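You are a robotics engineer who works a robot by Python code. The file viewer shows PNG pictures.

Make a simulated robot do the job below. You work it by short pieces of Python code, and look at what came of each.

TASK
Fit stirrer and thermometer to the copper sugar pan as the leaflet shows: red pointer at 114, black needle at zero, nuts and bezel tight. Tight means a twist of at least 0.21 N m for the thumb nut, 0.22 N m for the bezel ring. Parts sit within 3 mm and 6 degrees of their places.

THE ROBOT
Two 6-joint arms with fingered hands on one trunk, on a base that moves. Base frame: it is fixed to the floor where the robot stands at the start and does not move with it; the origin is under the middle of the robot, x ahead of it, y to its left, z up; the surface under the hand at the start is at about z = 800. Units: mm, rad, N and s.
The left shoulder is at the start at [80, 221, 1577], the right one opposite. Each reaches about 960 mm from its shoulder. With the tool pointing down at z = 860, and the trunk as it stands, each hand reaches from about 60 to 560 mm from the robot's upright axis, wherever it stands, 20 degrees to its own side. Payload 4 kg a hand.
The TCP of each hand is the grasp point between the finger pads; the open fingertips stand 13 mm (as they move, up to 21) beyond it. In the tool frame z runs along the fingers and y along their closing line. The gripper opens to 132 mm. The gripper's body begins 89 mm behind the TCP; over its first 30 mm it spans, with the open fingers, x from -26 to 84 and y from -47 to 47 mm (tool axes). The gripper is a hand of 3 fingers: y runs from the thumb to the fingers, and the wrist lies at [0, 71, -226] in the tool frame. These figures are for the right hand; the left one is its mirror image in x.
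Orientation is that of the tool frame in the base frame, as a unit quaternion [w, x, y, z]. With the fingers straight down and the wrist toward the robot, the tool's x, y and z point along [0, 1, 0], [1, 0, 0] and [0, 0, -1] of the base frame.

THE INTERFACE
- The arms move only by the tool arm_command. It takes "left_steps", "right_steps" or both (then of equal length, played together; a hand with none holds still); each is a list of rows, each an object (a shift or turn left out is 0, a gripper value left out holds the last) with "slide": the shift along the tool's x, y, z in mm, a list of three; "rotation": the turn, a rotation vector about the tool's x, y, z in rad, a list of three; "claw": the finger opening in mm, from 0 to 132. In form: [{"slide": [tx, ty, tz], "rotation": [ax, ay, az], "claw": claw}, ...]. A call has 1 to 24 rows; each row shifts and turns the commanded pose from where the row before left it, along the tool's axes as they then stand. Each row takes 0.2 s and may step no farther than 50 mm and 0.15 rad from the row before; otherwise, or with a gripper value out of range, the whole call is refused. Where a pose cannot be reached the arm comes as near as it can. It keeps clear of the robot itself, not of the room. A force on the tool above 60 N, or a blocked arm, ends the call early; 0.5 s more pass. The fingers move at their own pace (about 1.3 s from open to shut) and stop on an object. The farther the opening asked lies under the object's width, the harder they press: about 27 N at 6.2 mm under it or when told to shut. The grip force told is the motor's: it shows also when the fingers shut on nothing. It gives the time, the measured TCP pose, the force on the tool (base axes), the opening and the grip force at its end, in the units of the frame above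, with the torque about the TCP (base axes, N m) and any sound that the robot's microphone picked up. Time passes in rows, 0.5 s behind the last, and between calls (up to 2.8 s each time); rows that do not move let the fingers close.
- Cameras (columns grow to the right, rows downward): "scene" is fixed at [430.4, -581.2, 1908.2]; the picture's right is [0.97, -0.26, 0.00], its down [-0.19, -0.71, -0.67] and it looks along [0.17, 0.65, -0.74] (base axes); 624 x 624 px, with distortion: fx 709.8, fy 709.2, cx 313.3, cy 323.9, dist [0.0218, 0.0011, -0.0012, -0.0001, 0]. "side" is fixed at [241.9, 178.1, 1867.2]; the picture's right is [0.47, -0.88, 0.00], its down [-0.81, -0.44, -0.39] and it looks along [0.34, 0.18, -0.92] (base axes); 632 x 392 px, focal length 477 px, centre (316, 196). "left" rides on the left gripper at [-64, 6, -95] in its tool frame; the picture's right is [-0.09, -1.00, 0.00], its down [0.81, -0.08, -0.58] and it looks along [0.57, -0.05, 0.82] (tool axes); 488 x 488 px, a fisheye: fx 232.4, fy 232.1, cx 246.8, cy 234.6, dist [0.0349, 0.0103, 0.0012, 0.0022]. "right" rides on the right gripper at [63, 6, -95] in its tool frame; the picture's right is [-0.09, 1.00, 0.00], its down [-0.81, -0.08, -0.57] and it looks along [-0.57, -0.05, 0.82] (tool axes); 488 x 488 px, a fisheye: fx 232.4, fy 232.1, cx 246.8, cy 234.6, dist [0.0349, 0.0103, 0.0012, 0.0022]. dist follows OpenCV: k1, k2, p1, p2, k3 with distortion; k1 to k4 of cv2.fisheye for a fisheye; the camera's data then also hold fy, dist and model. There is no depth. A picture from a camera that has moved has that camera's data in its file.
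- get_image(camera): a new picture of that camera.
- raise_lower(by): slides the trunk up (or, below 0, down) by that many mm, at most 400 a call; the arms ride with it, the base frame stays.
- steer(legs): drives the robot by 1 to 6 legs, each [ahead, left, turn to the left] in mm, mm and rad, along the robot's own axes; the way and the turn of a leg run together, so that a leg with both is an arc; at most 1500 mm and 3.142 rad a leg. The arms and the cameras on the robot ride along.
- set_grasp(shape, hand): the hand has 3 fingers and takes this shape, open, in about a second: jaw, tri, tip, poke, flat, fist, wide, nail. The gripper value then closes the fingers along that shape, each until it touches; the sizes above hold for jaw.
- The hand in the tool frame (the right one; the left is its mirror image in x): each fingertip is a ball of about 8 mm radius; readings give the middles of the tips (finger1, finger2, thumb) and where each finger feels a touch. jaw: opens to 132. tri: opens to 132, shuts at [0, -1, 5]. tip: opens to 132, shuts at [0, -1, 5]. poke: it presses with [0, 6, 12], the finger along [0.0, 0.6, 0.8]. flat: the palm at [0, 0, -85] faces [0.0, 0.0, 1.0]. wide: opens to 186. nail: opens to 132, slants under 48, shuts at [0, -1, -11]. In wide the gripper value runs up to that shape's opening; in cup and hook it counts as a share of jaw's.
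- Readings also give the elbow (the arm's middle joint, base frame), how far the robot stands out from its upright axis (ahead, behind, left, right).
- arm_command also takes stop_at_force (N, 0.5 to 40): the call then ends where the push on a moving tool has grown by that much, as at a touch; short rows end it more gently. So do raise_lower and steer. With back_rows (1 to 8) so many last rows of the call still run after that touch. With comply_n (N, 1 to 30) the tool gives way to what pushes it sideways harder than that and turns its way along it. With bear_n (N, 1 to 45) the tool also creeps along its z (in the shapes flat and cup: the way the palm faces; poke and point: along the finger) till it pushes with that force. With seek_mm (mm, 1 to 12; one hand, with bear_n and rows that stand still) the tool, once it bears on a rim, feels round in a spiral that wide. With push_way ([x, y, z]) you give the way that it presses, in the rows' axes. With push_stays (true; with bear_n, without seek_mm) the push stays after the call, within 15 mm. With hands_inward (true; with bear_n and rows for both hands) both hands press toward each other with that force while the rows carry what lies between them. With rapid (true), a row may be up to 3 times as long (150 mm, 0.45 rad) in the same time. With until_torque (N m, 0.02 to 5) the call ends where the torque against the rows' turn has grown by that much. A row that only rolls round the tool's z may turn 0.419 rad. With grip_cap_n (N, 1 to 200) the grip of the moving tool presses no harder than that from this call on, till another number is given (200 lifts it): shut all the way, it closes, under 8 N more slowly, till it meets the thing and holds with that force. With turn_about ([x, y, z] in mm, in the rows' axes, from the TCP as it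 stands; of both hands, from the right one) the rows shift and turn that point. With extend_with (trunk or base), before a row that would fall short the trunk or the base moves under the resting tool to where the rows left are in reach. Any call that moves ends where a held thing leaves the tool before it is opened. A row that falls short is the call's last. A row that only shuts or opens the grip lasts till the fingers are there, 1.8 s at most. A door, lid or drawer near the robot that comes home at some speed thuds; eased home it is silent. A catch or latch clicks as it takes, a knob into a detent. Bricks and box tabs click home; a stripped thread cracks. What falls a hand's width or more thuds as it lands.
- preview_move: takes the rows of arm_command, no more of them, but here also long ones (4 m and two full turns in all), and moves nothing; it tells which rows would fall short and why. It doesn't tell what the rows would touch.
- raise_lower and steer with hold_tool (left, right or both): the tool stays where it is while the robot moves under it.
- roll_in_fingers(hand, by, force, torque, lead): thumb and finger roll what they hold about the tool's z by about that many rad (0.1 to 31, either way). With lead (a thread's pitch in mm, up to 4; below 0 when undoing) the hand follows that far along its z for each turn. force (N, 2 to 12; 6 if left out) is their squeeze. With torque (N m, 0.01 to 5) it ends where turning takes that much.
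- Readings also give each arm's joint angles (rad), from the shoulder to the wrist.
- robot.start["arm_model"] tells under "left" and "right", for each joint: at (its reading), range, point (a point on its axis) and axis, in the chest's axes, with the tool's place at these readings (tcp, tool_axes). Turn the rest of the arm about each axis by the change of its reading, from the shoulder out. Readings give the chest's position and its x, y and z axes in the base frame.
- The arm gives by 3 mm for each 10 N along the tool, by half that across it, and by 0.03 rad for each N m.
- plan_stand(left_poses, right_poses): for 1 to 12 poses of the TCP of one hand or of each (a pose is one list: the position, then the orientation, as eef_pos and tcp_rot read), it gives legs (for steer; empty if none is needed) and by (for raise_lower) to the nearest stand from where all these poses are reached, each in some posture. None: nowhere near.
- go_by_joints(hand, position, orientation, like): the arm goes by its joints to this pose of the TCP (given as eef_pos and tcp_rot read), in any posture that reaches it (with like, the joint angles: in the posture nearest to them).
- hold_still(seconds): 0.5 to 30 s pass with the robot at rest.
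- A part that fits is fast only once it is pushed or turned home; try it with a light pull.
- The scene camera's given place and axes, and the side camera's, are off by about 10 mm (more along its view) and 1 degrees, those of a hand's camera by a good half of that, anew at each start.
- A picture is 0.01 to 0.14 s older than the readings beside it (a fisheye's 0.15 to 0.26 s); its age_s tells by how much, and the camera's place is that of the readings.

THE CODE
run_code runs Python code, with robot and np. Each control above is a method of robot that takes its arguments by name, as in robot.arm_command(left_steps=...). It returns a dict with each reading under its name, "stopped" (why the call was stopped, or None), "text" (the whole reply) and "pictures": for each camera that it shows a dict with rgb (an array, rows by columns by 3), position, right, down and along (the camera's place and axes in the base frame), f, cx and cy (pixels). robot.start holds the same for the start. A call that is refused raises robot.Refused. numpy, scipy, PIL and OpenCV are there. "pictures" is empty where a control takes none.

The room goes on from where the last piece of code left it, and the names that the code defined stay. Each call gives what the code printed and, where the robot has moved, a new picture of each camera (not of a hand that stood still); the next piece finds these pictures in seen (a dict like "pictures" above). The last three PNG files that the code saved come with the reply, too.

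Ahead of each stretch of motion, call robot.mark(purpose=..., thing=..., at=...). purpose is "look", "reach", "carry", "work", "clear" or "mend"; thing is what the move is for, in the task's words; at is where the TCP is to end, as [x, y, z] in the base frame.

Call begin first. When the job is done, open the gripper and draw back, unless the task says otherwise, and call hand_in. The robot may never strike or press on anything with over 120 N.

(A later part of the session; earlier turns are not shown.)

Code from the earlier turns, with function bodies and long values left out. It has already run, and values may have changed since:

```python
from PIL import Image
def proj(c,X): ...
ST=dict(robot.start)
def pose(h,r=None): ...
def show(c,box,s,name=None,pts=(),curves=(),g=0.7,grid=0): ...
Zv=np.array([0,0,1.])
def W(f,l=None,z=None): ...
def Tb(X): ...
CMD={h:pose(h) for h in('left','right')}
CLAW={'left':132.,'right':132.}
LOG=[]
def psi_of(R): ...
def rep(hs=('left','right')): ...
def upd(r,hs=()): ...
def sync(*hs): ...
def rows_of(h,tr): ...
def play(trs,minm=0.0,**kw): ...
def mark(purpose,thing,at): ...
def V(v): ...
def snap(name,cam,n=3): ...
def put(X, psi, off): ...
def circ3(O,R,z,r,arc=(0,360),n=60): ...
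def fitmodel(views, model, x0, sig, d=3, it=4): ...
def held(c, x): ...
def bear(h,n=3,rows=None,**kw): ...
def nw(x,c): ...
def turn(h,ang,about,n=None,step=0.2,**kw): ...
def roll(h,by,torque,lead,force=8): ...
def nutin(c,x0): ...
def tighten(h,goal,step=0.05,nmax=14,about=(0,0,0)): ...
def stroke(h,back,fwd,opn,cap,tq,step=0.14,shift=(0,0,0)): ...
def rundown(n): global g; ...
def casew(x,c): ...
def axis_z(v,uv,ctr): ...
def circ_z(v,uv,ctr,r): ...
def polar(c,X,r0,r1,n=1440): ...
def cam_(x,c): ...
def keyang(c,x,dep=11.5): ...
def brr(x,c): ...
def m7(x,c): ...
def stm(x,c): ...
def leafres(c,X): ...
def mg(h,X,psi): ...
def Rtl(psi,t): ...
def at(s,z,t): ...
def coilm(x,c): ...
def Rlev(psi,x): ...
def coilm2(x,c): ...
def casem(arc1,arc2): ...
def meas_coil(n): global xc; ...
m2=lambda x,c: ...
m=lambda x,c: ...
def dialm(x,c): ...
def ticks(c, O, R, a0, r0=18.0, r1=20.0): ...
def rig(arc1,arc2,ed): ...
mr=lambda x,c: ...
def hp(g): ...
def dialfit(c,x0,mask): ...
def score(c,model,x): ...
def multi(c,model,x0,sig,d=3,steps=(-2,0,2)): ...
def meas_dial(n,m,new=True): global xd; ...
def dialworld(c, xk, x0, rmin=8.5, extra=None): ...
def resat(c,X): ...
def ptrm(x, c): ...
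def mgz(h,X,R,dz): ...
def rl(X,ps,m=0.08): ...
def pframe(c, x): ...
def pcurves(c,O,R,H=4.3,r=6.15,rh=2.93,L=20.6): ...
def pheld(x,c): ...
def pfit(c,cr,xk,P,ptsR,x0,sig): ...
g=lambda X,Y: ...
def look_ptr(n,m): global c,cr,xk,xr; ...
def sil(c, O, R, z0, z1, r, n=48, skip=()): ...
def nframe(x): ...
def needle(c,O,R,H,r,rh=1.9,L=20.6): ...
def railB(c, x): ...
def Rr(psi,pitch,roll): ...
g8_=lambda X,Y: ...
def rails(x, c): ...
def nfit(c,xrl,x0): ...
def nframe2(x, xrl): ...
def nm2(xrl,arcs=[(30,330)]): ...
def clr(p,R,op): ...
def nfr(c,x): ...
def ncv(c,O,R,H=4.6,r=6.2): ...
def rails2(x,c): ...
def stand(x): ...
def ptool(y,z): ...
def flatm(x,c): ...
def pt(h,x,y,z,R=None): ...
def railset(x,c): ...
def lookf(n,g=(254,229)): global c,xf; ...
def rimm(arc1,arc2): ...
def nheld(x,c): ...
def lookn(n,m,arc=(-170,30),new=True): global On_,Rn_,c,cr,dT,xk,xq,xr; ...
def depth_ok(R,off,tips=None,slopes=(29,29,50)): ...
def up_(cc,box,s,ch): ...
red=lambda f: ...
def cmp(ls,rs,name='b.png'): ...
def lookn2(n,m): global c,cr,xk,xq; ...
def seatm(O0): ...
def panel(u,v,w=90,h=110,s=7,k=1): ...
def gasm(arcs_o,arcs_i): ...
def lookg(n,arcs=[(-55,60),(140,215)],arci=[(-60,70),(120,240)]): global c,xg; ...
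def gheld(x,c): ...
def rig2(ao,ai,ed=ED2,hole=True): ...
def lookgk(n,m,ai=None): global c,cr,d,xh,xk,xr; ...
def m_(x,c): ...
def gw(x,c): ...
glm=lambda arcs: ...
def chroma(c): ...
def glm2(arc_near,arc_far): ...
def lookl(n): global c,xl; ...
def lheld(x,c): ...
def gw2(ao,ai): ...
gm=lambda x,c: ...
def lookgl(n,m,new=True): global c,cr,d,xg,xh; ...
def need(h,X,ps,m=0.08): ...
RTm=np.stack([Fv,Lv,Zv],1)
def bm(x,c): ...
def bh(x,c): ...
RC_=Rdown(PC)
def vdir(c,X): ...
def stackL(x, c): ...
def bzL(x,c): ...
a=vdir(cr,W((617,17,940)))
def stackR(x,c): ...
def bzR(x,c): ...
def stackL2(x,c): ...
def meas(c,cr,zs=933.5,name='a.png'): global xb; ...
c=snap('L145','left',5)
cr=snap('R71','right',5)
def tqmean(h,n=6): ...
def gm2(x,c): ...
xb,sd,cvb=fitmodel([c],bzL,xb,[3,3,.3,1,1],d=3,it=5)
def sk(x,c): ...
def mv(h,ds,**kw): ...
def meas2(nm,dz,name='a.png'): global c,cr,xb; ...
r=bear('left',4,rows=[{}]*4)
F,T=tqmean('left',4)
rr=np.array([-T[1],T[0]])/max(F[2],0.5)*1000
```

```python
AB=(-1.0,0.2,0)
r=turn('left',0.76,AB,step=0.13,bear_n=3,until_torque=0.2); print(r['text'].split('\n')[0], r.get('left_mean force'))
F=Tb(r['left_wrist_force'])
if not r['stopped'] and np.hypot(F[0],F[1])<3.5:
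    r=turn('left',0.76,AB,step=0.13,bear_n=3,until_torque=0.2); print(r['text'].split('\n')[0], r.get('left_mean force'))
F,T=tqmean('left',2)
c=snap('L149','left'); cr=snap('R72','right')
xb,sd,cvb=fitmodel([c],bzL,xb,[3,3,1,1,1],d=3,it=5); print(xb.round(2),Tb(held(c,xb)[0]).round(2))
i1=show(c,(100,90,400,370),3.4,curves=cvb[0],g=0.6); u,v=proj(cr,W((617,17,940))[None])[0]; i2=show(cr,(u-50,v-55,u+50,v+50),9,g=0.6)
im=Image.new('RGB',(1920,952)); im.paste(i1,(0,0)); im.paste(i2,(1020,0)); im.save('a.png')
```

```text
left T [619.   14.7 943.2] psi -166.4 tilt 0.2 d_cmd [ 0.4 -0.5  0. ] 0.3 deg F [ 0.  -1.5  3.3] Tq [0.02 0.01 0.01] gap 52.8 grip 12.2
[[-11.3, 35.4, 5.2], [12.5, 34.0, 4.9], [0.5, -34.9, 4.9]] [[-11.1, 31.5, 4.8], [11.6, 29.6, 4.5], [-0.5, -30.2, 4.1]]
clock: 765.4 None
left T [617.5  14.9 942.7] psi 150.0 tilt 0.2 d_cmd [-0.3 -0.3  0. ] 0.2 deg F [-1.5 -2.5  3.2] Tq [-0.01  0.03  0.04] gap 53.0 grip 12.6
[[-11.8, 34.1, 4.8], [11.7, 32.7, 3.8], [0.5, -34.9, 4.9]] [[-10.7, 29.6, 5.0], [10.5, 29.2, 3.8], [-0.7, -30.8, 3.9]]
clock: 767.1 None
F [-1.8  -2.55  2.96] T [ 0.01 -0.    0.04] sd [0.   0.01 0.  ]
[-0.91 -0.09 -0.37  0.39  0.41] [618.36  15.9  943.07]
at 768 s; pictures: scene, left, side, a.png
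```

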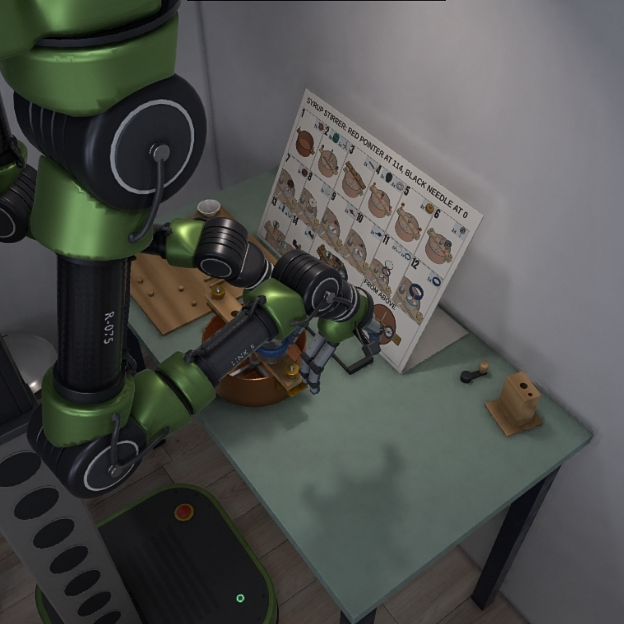

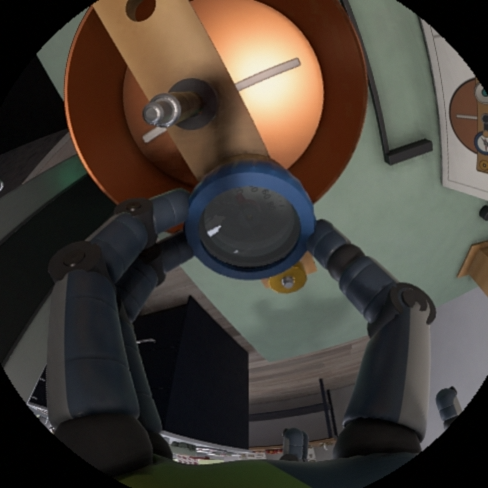

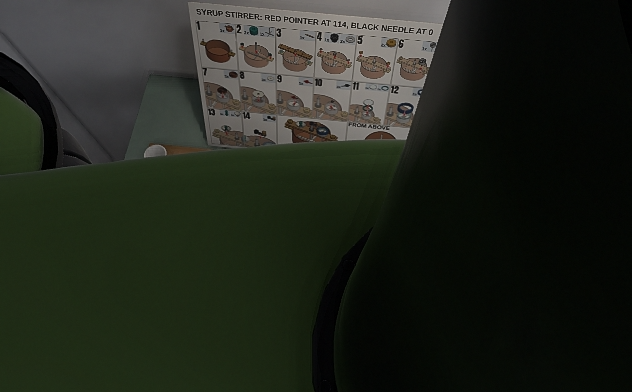

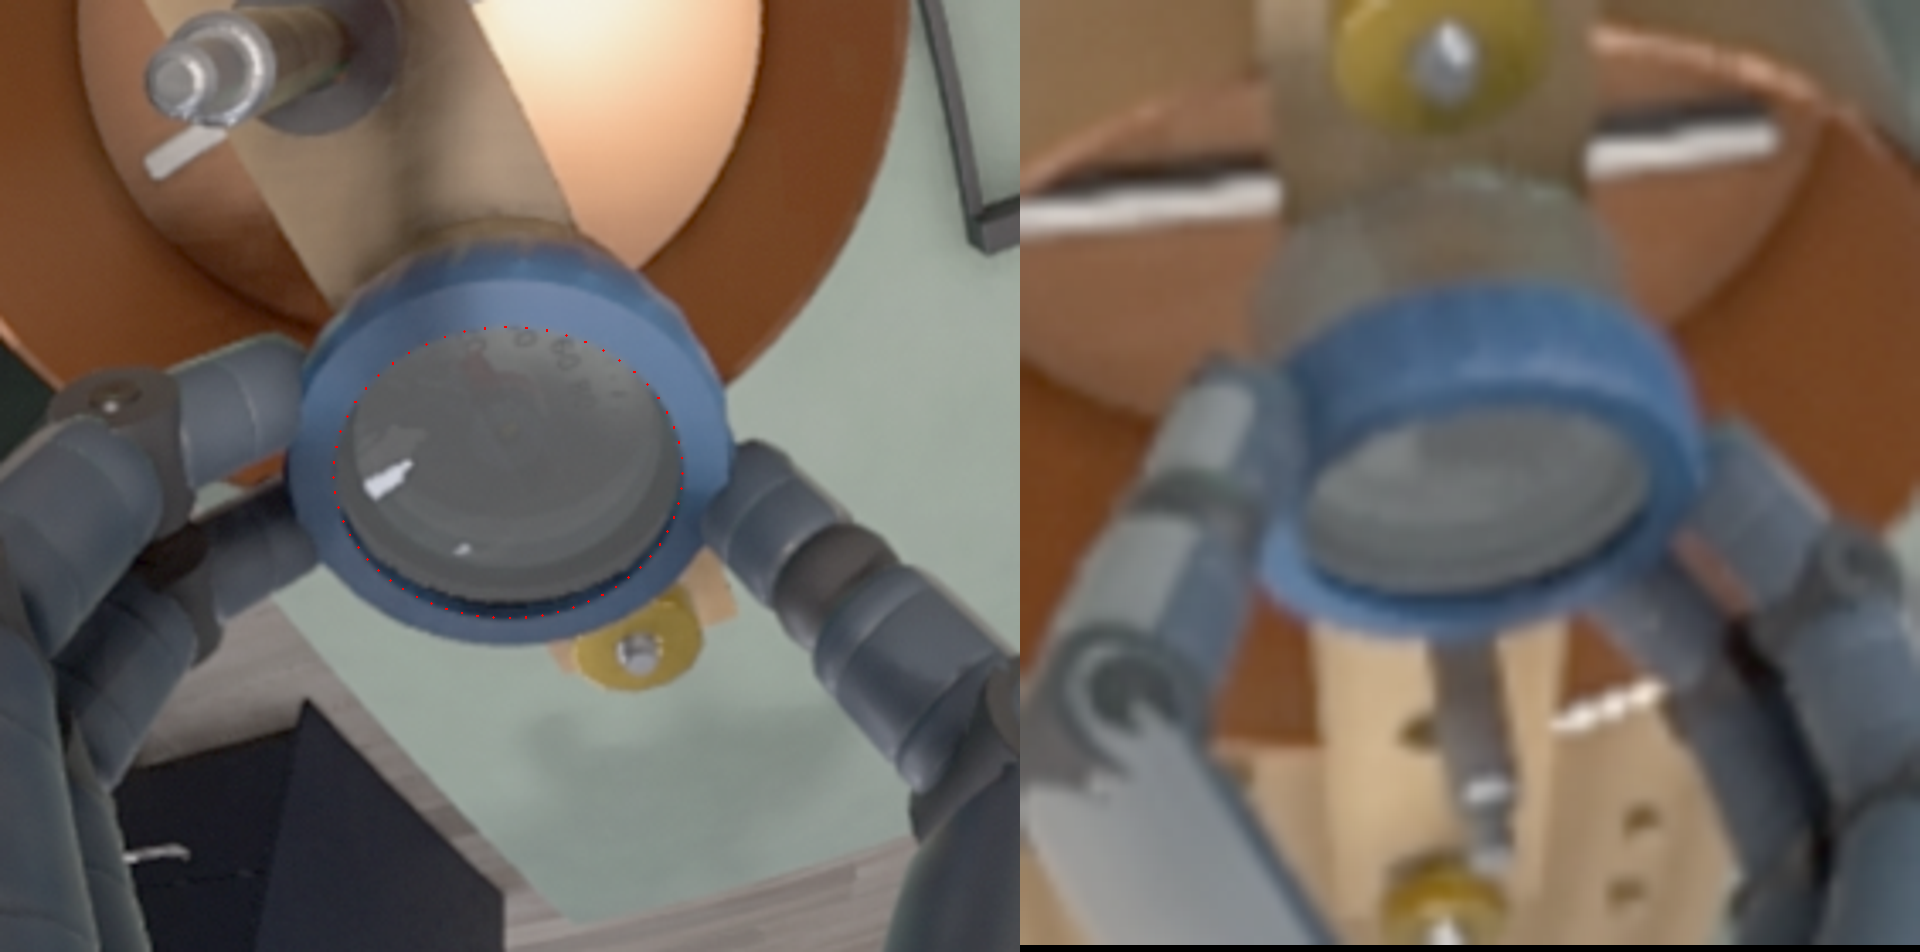

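```python
CMD['left']=(CMD['left'][0]-Zv*1.4,CMD['left'][1])   # the commanded pose lies deeper by the 3 N push
RC0=np.array([618.0,16.3]); RC1=np.array([618.05,15.5]); GO=np.array([-0.7,0.5,0])
def ringpose(ps,z):
    t=(237-ps)/87; ctr=RC0*(1-t)+RC1*t; return put((*ctr,z),ps,GO)
def stroke2(z0,dz,cap=8,tq=0.1,n=12,ps0=237,ps1=150,opn=68):
    h='left'; cur=psi_of(CMD[h][1])%360; back=np.radians(ps0-cur)
    k=int(np.ceil(back/0.36)); w=np.array([0.6]+[1.]*(k-1)+[0.6]); w=w/w.sum()*back
    p1,R1=ringpose(ps0,z0); sl=[float(x) for x in (p1-CMD[h][0])@R1]
    r=upd(robot.arm_command(left_steps=[{'claw':opn}]+[{'rotation':[0,0,-float(a)]} for a in w]+[{'slide':sl},{'claw':0},{}],grip_cap_n=cap)); CLAW[h]=0; CMD[h]=(p1,R1); rep((h,)); print(r.get('left_touch'))
    if r['stopped']: sync(h); return r
    tr=[(*ringpose(ps0+(ps1-ps0)*i/n,z0+dz*i/n),0) for i in range(1,n+1)]
    r=upd(robot.arm_command(left_steps=rows_of(h,tr),until_torque=tq))
    if r['stopped']:
        ps=psi_of(pose(h)[1])%360; CMD[h]=ringpose(ps,z0+dz*(ps0-ps)/(ps0-ps1))
    else: CMD[h]=tr[-1][:2]
    rep((h,)); print(r.get('left_touch')); return r
def lookb(n):
    global xb,c,cr
    c=snap('L%d'%n,'left'); cr=snap('R_%d'%n,'right')
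    xb,sd,cvb=fitmodel([c],bzL,xb,[3,3,1,1,1],d=3,it=5); print('ring',xb.round(2),Tb(held(c,xb)[0]).round(2))
    def bzR2(x,c):
        O=W(x[:3]); return [circ3(O,RTm,0,24.25,(a+130,a+230),72),circ3(O,RTm,-14.3,31.9,(a+180-45,a+180+35),72),circ3(O,RTm,0,30.6,(a-50,a+50),72)]
    xz,sd,cvz=fitmodel([cr],bzR2,[616.6,17.3,Tb(held(c,xb)[0])[2]],[1,.01,2],d=2,it=5); print('ring R',xz.round(2))
    i1=show(c,(100,90,400,370),3.4,curves=cvb[0],g=0.6); u,v=proj(cr,W((617,17,940))[None])[0]; i2=show(cr,(u-50,v-55,u+50,v+50),9,g=0.6,curves=cvz[0])
    im=Image.new('RGB',(1920,952)); im.paste(i1,(0,0)); im.paste(i2,(1020,0)); im.save('a.png')
lookb(149)
r=stroke2(942.6,-0.8); lookb(150)
```

```text
ring [-0.89 -0.09 -0.31  0.45  0.46] [618.35  15.88 941.61]
ring R [617.34  17.3  943.41]
left T [620.   17.5 944.1] psi -122.9 tilt 0.3 d_cmd [1.1 1.2 1.5] 0.4 deg F [-0.1 -1.3  0.2] Tq [-0.02  0.03  0.01] gap 56.0 grip 7.9
[[-10.7, 30.6, 5.2], [10.1, 29.8, 5.9], [-1.4, -29.0, 4.1]]
left T [618.3  16.8 943.7] psi 150.0 tilt 0.3 d_cmd [0.2 2.2 1.9] 0.3 deg F [-1.4 -1.3  1.5] Tq [-0.01  0.07  0.04] gap 56.0 grip 8.3
[[-11.7, 31.4, 4.8], [10.3, 30.4, 5.2], [-1.4, -29.3, 3.8]]
ring [-1.08  0.25 -0.97  0.66  0.89] [618.45  15.71 942.77]
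ring R [617.29  17.3  944.15]
at 776 s; pictures: scene, left, side, a.png
```

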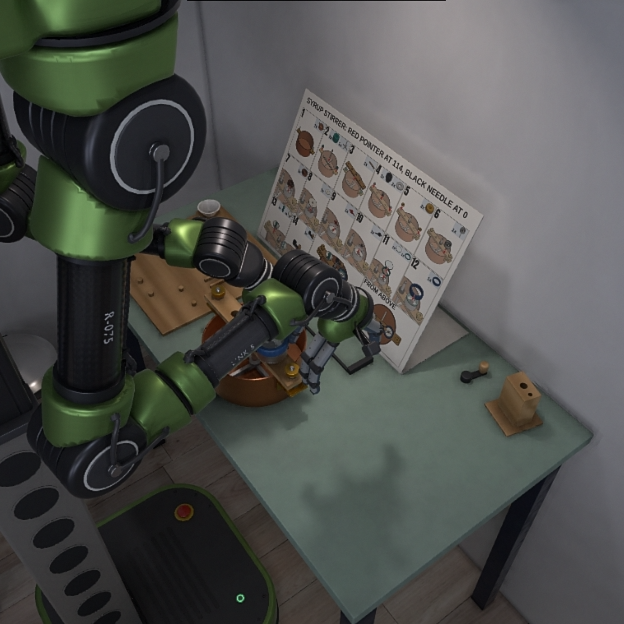

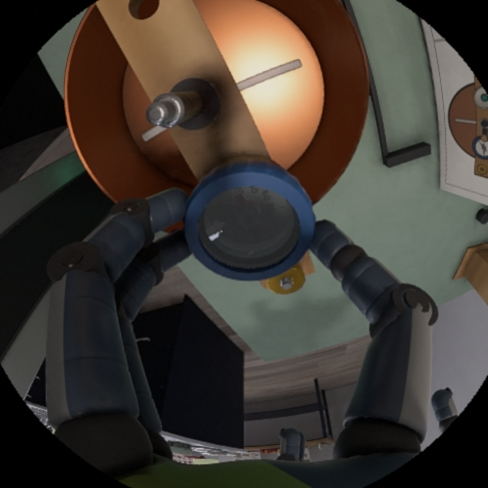

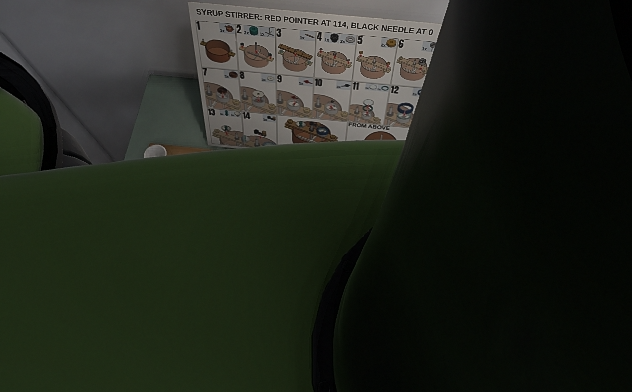

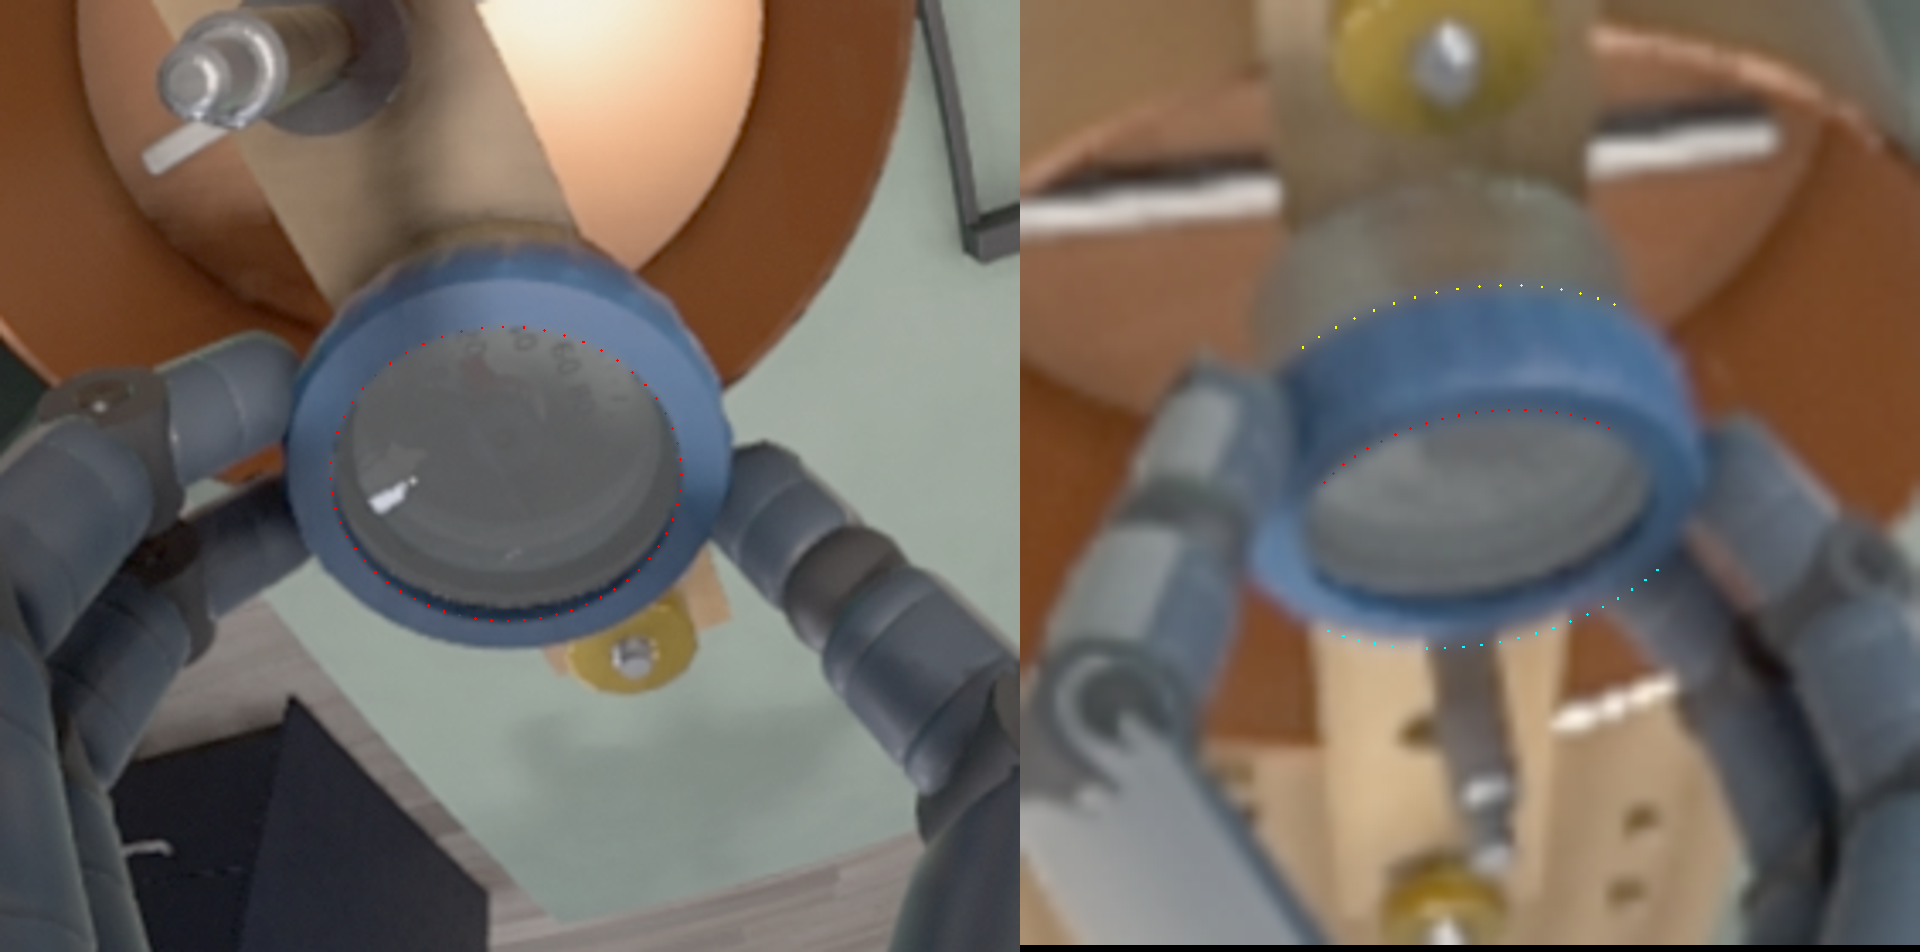

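```python
from scipy.ndimage import map_coordinates
def prof(c,X0,X1,n=200,wd=3):
    a_=proj(c,X0[None])[0]; b_=proj(c,X1[None])[0]; t=np.linspace(0,1,n); d=b_-a_; nr=np.array([-d[1],d[0]])/np.linalg.norm(d)
    return np.mean([np.stack([map_coordinates(c['f32'][...,k],[a_[1]+d[1]*t+nr[1]*o,a_[0]+d[0]*t+nr[0]*o],order=3) for k in range(3)],1) for o in np.linspace(-wd,wd,7)],0)
dn=np.array([np.cos(np.radians(a+180+12)),np.sin(np.radians(a+180+12)),0]); df=np.array([np.cos(np.radians(a)),np.sin(np.radians(a)),0])
for n in ('R71','R_146','R_147','R_148','R72','R_149','R_150'):
    c_=V(n); O=np.array([616.8,17.3,0])
    P=prof(c_,W(O+dn*31.9+[0,0,920]),W(O+dn*31.9+[0,0,945])); q=np.log(P[:,2]/P[:,0]); zz=np.linspace(920,945,200)
    th=(q[:20].mean()+q.max())/2; i=np.argmax(q>th); z1=np.interp(th,q[i-1:i+1],zz[i-1:i+1])
    P=prof(c_,W(O+df*30.6+[0,0,938]),W(O+df*30.6+[0,0,965])); q=np.log(P[:,2]/P[:,0]); zz=np.linspace(938,965,200)
    j=q.argmax(); th=(q[-20:].mean()+q.max())/2; i=j+np.argmax(q[j:]<th); z2=np.interp(-th,-q[i-1:i+1],zz[i-1:i+1])
    print(n,'near lower edge %.2f  far top edge %.2f'%(z1,z2))
for r_ in LOG[-16:]:
    if 'left_eef_pos' in r_: print(r_['clock'],Tb(r_['left_eef_pos']).round(1),Tb(r_['left_wrist_force']).round(1),r_['left_wrist_torque'],r_['left_finger_gap'],[l for l in r_['text'].split('\n') if 'sound' in l or 'heard' in l or 'click' in l])
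i1=show(V('L149'),(190,165,315,285),7.6,g=0.6); i2=show(V('L150'),(190,165,315,285),7.6,g=0.6)
im=Image.new('RGB',(1900,912)); im.paste(i1,(0,0)); im.paste(i2,(950,0)); im.save('a.png')
```

```text
R71 near lower edge 935.26  far top edge 948.87
R_146 near lower edge 935.46  far top edge 949.51
R_147 near lower edge 933.38  far top edge 944.20
R_148 near lower edge 929.19  far top edge 941.84
R72 near lower edge 928.66  far top edge 941.77
R_149 near lower edge 928.63  far top edge 941.77
R_150 near lower edge 929.72  far top edge 941.71
756.6 [620.1  17.  952. ] [0.  0.3 2.8] [-0.08, -0.01, -0.02] 55.6 []
757.4 [619.2  17.  952.7] [-0.2 -0.7 -0.3] [0.0, 0.03, -0.05] 55.6 []
759.5 [619.9  17.  947.3] [ 0.3 -0.1 -1.2] [0.02, -0.02, 0.01] 55.6 []
760.0 [619.8  17.1 947.5] [ 0.7 -0.4  0.9] [-0.01, 0.0, -0.01] 55.6 []
760.5 [619.8  17.  947.5] [-0.2  0.1  0.1] [0.0, 0.03, -0.01] 55.6 []
761.6 [619.8  16.  943.7] [-0.  -0.9  2.7] [-0.04, -0.01, 0.01] 52.8 []
762.1 [619.9  15.9 943.7] [-0.  -0.1  3. ] [-0.02, 0.0, 0.01] 52.8 []
762.6 [619.9  15.9 943.7] [-0.2 -1.1  1.6] [-0.02, -0.01, 0.02] 52.8 []
763.1 [619.9  15.9 943.7] [-0.2 -0.   1.9] [0.0, -0.01, -0.02] 52.8 []
763.6 [619.9  15.9 943.7] [0.4 0.5 3.4] [0.0, 0.0, 0.02] 52.8 []
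765.4 [619.   14.7 943.2] [ 0.  -1.5  3.3] [0.01, 0.02, 0.01] 52.8 []
767.1 [617.5  14.9 942.7] [-1.5 -2.5  3.2] [-0.02, 0.02, 0.04] 53.0 []
767.6 [617.5  14.9 942.6] [-1.8 -3.4  3.4] [0.0, 0.02, 0.05] 53.0 []
768.1 [617.6  14.9 942.6] [-1.4 -2.1  3. ] [0.01, -0.02, 0.04] 53.0 []
773.5 [620.   17.5 944.1] [-0.1 -1.3  0.2] [-0.03, 0.02, 0.01] 56.0 []
776.4 [618.3  16.8 943.7] [-1.4 -1.3  1.5] [-0.03, 0.06, 0.04] 56.0 []
at 776 s; pictures: a.png
```

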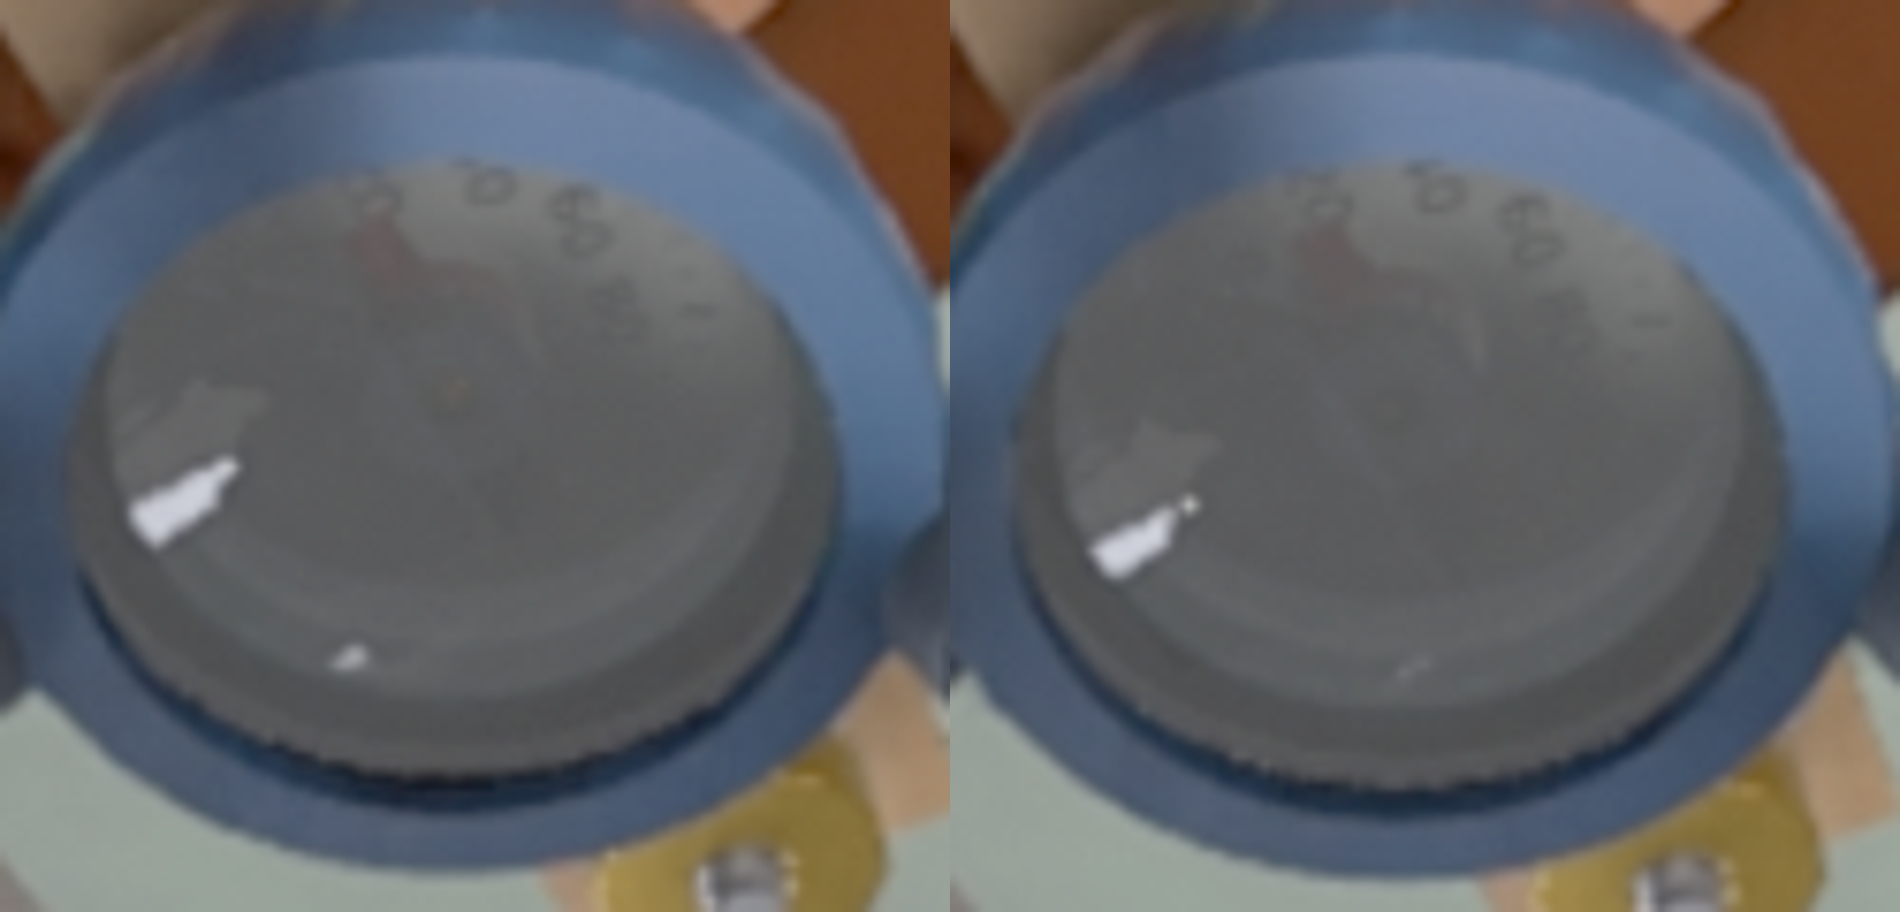

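```python
RC0=np.array([617.9,15.8]); RC1=np.array([617.7,15.0])
def stroke3(dz0=0.3,cap=8,tq=0.1,n=12,ps0=237,ps1=150,opn=68,push=3):
    h='left'; cur=psi_of(CMD[h][1])%360; back=np.radians(ps0-cur); z0=CMD[h][0][2]+dz0
    k=int(np.ceil(back/0.36)); w=np.array([0.6]+[1.]*(k-1)+[0.6]); w=w/w.sum()*back
    p1,R1=ringpose(ps0,z0); sl=[float(x) for x in (p1-CMD[h][0])@R1]
    r=upd(robot.arm_command(left_steps=[{'claw':opn}]+[{'rotation':[0,0,-float(a)]} for a in w]+[{'slide':sl},{'claw':0},{}],grip_cap_n=cap)); CLAW[h]=0; CMD[h]=(p1,R1); rep((h,)); print(r.get('left_touch'))
    if r['stopped']: sync(h); return r
    tr=[(*ringpose(ps0+(ps1-ps0)*i/n,z0),0) for i in range(1,n+1)]
    r=upd(robot.arm_command(left_steps=rows_of(h,tr),until_torque=tq,bear_n=push))
    ps=psi_of(pose(h)[1])%360 if r['stopped'] else ps1
    CMD[h]=ringpose(ps,pose(h)[0][2]); rep((h,)); print(r.get('left_touch')); return r
def ringz(n):
    c_=V(n); O=np.array([616.8,17.3,0])
    P=prof(c_,W(O+dn*31.9+[0,0,915]),W(O+dn*31.9+[0,0,940])); q=np.log(P[:,2]/P[:,0]); zz=np.linspace(915,940,200)
    th=(q[:20].mean()+q.max())/2; i=np.argmax(q>th); z1=np.interp(th,q[i-1:i+1],zz[i-1:i+1])
    P=prof(c_,W(O+df*30.6+[0,0,935]),W(O+df*30.6+[0,0,960])); q=np.log(P[:,2]/P[:,0]); zz=np.linspace(935,960,200)
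    j=q.argmax(); th=(q[-20:].mean()+q.max())/2; i=j+np.argmax(q[j:]<th); z2=np.interp(-th,-q[i-1:i+1],zz[i-1:i+1])
    print(n,'near lower edge %.2f  far top edge %.2f'%(z1,z2))
CMD['left']=(np.r_[CMD['left'][0][:2],943.5],CMD['left'][1])
r=stroke3(dz0=0); lookb(151); ringz('R_149'); ringz('R_151')
```

```text
left T [619.   17.7 942.5] psi -122.9 tilt 0.3 d_cmd [ 0.2  1.9 -1. ] 0.3 deg F [-0.4  0.4  0. ] Tq [ 0.01 -0.07 -0.01] gap 56.4 grip 8.2
[[-9.2, 31.3, 5.2], [9.6, 31.0, 5.1], [0.2, -29.6, 3.6]]
left T [618.8  16.2 940.7] psi 150.3 tilt 0.2 d_cmd [1. 2. 0.] 0.3 deg F [-0.1 -1.7  2.7] Tq [-0.02 -0.03  0.03] gap 56.3 grip 8.0
[[-8.8, 31.1, 5.0], [9.1, 30.3, 6.0], [-0.1, -29.9, 3.4]]
ring [ 0.81  0.14 -0.05  0.06 -2.42] [617.26  13.51 940.75]
ring R [616.81  17.3  942.4 ]
R_149 near lower edge 928.51  far top edge 941.70
R_151 near lower edge 927.69  far top edge 940.95
at 783 s; pictures: scene, side, a.png
```

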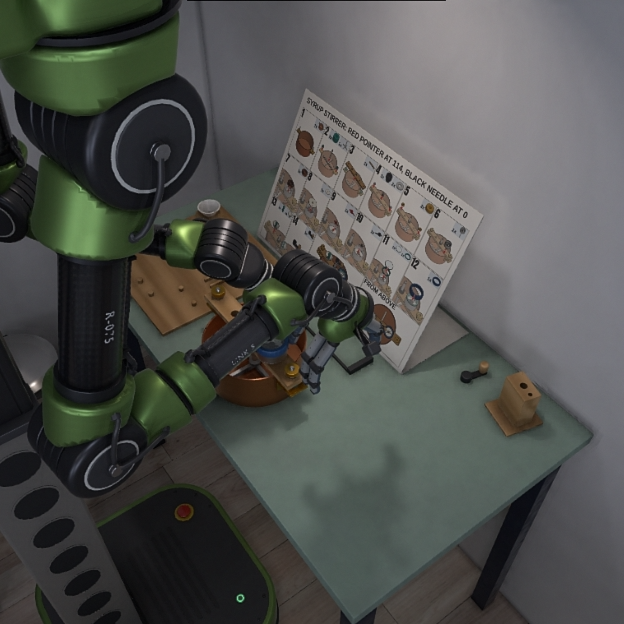

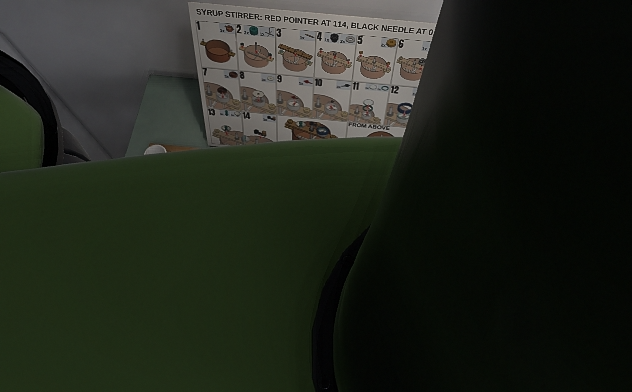

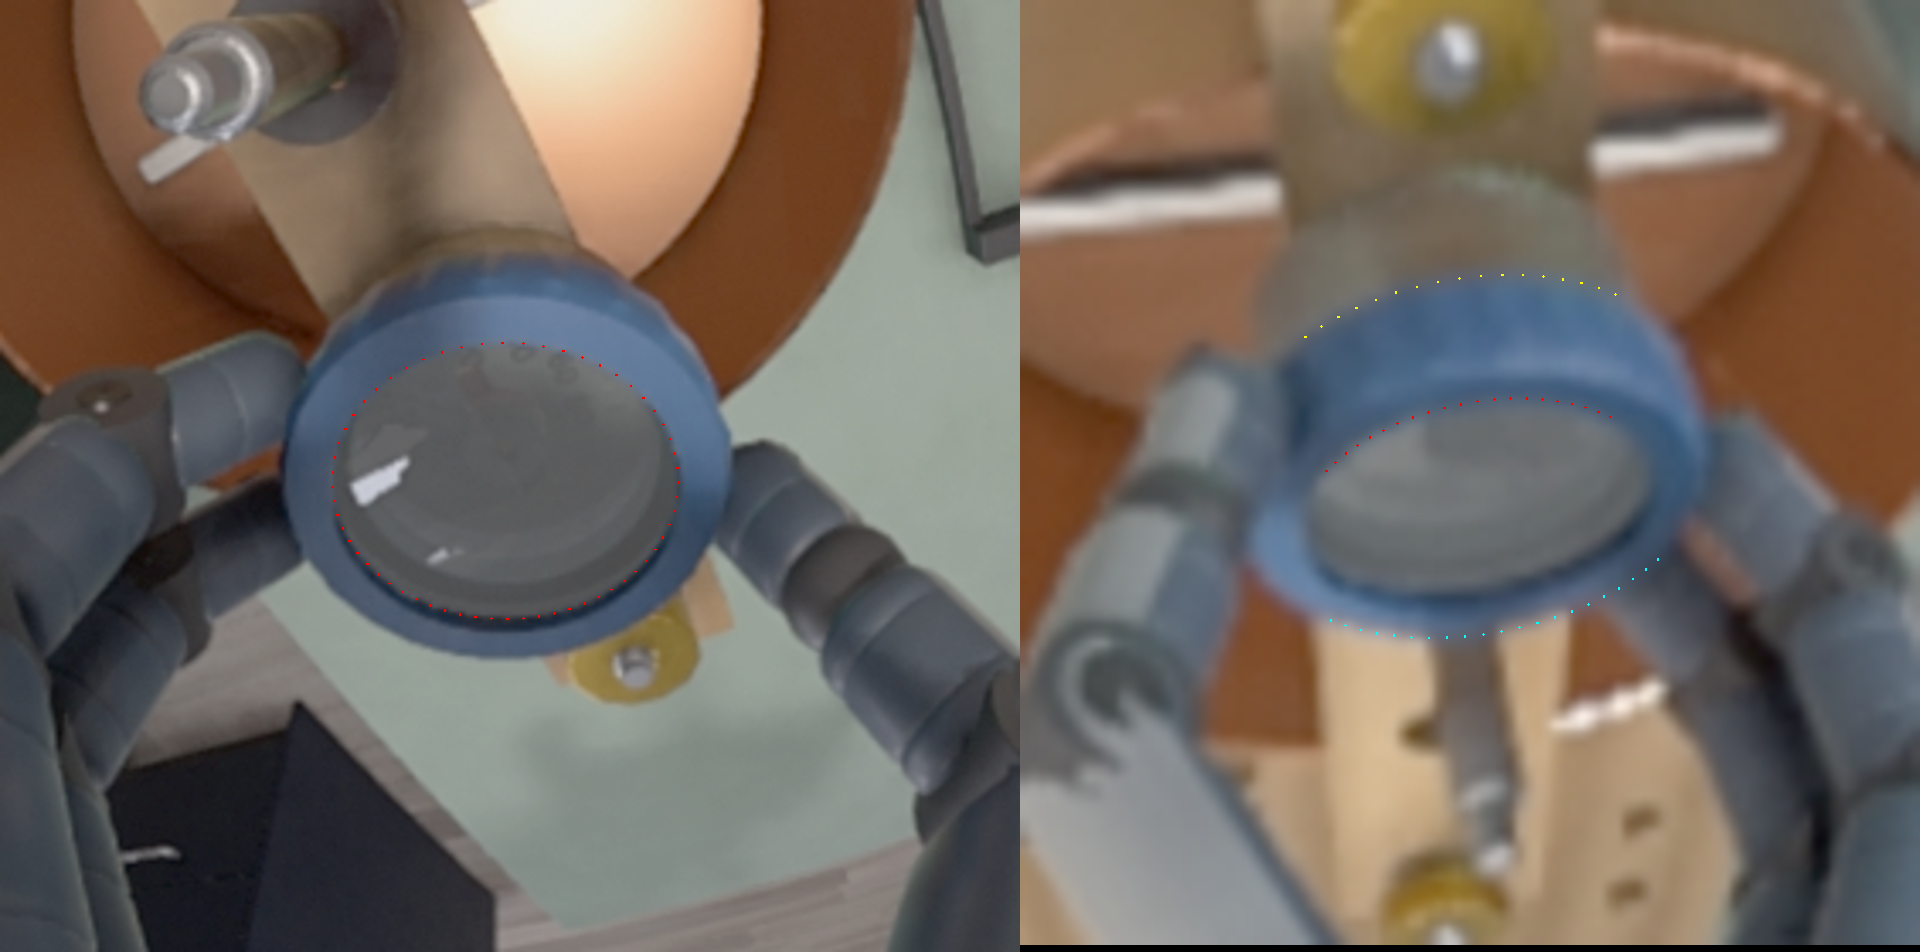

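```python
RC0=RC0+[0,-0.6]; RC1=RC1+[-0.1,-0.8]
for k in range(3):
    r=stroke3(dz0=2.0)
    F=Tb(r['left_wrist_force']); 
    if r['stopped'] or np.hypot(*F[:2])>4 or r['left_wrist_torque'][2]>0.09: break
    RC1=RC1+0.15*F[:2]
lookb(152); ringz('R_152')
```

```text
left T [620.1  16.8 942.1] psi -122.9 tilt 0.4 d_cmd [ 1.3  1.6 -0.6] 0.4 deg F [-0.3 -0.2  0. ] Tq [-0.01  0.01 -0.03] gap 56.1 grip 7.8
[[-8.6, 31.3, 4.4], [8.0, 30.8, 4.9], [-0.4, -30.0, 4.6]]
left T [617.8  15.  940.8] psi 150.3 tilt 0.1 d_cmd [0.1 1.6 0. ] 0.3 deg F [-0.4 -0.6  0.7] Tq [ 0.02 -0.03  0.04] gap 55.9 grip 7.9
[[-8.6, 29.8, 5.3], [8.8, 29.1, 4.2], [-0.1, -30.4, 3.7]]
left T [620.1  17.4 941.3] psi -122.6 tilt 0.0 d_cmd [ 1.3  2.1 -1.5] 0.4 deg F [ 0.4 -0.6  0.2] Tq [-0.02  0.04  0.  ] gap 56.3 grip 8.2
[[-9.3, 31.0, 5.5], [9.7, 31.1, 4.7], [0.3, -28.8, 3.8]]
left T [618.7  14.3 940.7] psi 150.5 tilt 0.3 d_cmd [1.1 1.  0. ] 0.5 deg F [-0.4 -0.9  3.4] Tq [0.01 0.03 0.04] gap 56.0 grip 8.5
[[-10.3, 29.9, 5.0], [9.1, 31.4, 4.6], [0.8, -29.4, 3.0]]
left T [620.5  17.6 941. ] psi -122.8 tilt 0.2 d_cmd [ 1.7  2.3 -1.7] 0.3 deg F [ 0.6  0.1 -0.2] Tq [0. 0. 0.] gap 56.6 grip 7.6
[[-9.8, 30.8, 4.9], [9.0, 31.0, 4.4], [1.7, -30.0, 3.9]]
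left T [619.1  14.9 940.7] psi 150.3 tilt 0.0 d_cmd [1.5 1.8 0. ] 0.3 deg F [ 1.  -2.1  1.2] Tq [-0.01  0.    0.  ] gap 56.6 grip 8.1
[[-9.4, 31.2, 4.5], [9.2, 30.7, 4.9], [0.8, -30.3, 4.2]]
ring [-0.2   0.46 -1.17  0.05 -0.7 ] [617.28  13.51 941.87]
ring R [616.96  17.3  941.34]
R_152 near lower edge 926.51  far top edge 940.21
at 804 s; pictures: scene, side, a.png
```

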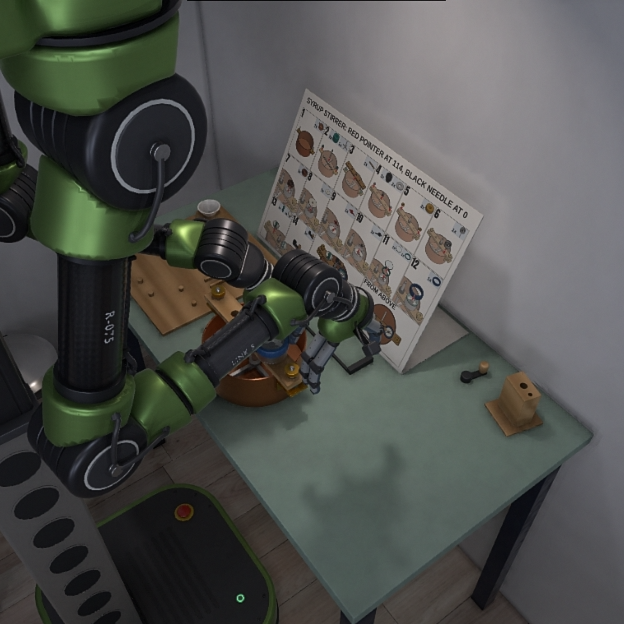

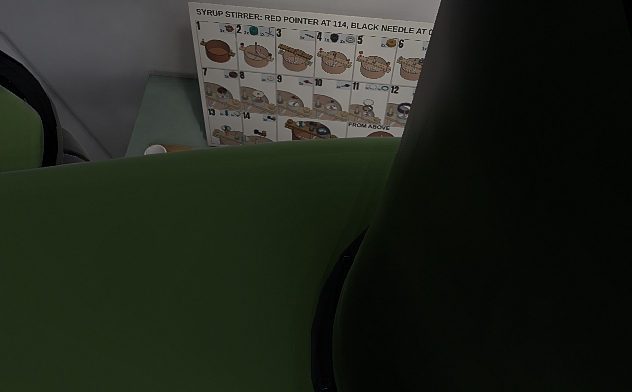

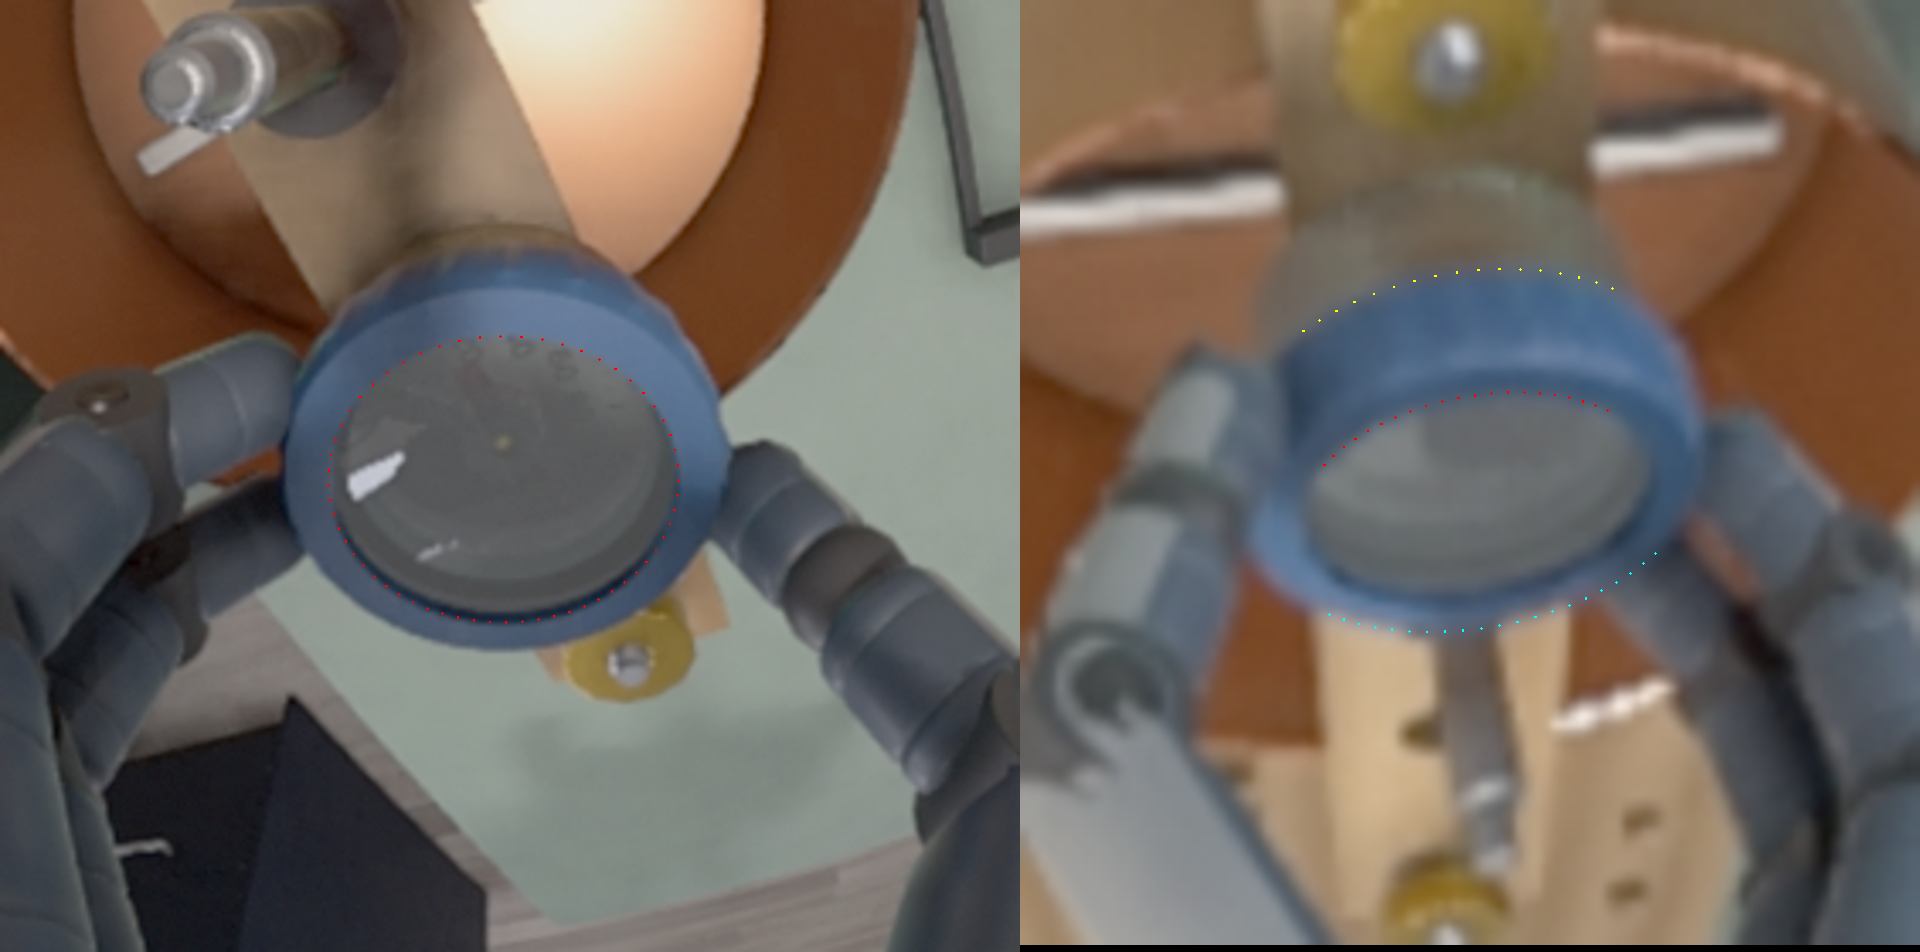

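```python
for k in range(4):
    r=stroke3(dz0=1.5,n=13)
    F=Tb(r['left_wrist_force']); 
    if r['stopped'] or np.hypot(*F[:2])>4 or r['left_wrist_torque'][2]>0.09: break
    RC1=RC1+0.15*F[:2]
print(r['text'].split('\n')[0])
lookb(153); ringz('R_153')
```

```text
left T [620.1  16.7 941.8] psi -123.0 tilt 0.2 d_cmd [ 1.4  1.5 -0.4] 0.2 deg F [ 0.1 -1.2  0.3] Tq [ 0.02 -0.03 -0.03] gap 57.0 grip 7.9
[[-9.3, 30.2, 4.5], [10.2, 31.8, 5.7], [-1.3, -29.9, 4.5]]
left T [617.7  14.8 940.6] psi 150.1 tilt 0.4 d_cmd [-0.  2.  0.] 0.4 deg F [-0.9 -0.6  3.2] Tq [0.02 0.02 0.03] gap 56.7 grip 7.9
[[-10.4, 31.1, 4.2], [10.5, 30.1, 4.7], [-1.6, -30.5, 3.9]]
left T [619.8  16.5 941.2] psi -123.0 tilt 0.1 d_cmd [ 1.1  1.3 -0.9] 0.1 deg F [ 0.  -0.2  0.1] Tq [-0.01  0.    0.  ] gap 56.7 grip 8.4
[[-11.1, 31.2, 5.2], [10.4, 30.3, 5.2], [-1.4, -30.5, 3.8]]
left T [618.3  14.8 941.3] psi 150.3 tilt 0.3 d_cmd [0.7 2.1 0. ] 0.4 deg F [-0.4 -0.5  1.7] Tq [-0.01 -0.02 -0.02] gap 56.3 grip 7.7
[[-10.5, 30.6, 5.3], [10.0, 30.1, 4.6], [-0.7, -30.0, 4.3]]
left T [620.4  16.3 940.1] psi -123.0 tilt 0.3 d_cmd [ 1.6  1.1 -2.7] 0.3 deg F [-0.4  0.3  0.8] Tq [-0.    0.04 -0.01] gap 56.4 grip 7.8
[[-9.1, 31.8, 4.8], [10.8, 30.3, 5.4], [-0.7, -29.6, 3.6]]
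left T [617.8  13.6 941. ] psi 150.3 tilt 0.2 d_cmd [0.2 0.9 0. ] 0.4 deg F [ 1.  -0.1  1. ] Tq [0.   0.01 0.06] gap 56.3 grip 8.2
[[-9.6, 32.3, 5.2], [10.0, 29.7, 5.4], [0.1, -29.9, 3.0]]
left T [619.9  16.  940.7] psi -122.8 tilt 0.2 d_cmd [ 1.2  0.8 -1.8] 0.3 deg F [0.  0.  0.5] Tq [-0.04  0.01 -0.01] gap 56.3 grip 7.8
[[-8.9, 30.6, 4.7], [8.8, 30.3, 5.0], [0.9, -30.2, 4.6]]
left T [618.1  13.2 939.5] psi 150.1 tilt 0.3 d_cmd [0.4 0.6 0. ] 0.4 deg F [-0.5  2.2  3.9] Tq [ 0.03 -0.02  0.03] gap 55.9 grip 8.0
[[-8.8, 31.4, 4.4], [9.4, 30.0, 5.4], [-0.1, -30.3, 2.7]]
clock: 831.6
ring [-1.41  0.23 -1.13  0.14 -0.31] [618.19  13.95 940.63]
ring R [616.93  17.3  939.19]
R_153 near lower edge 924.48  far top edge 938.64
at 832 s; pictures: scene, side, a.png
```

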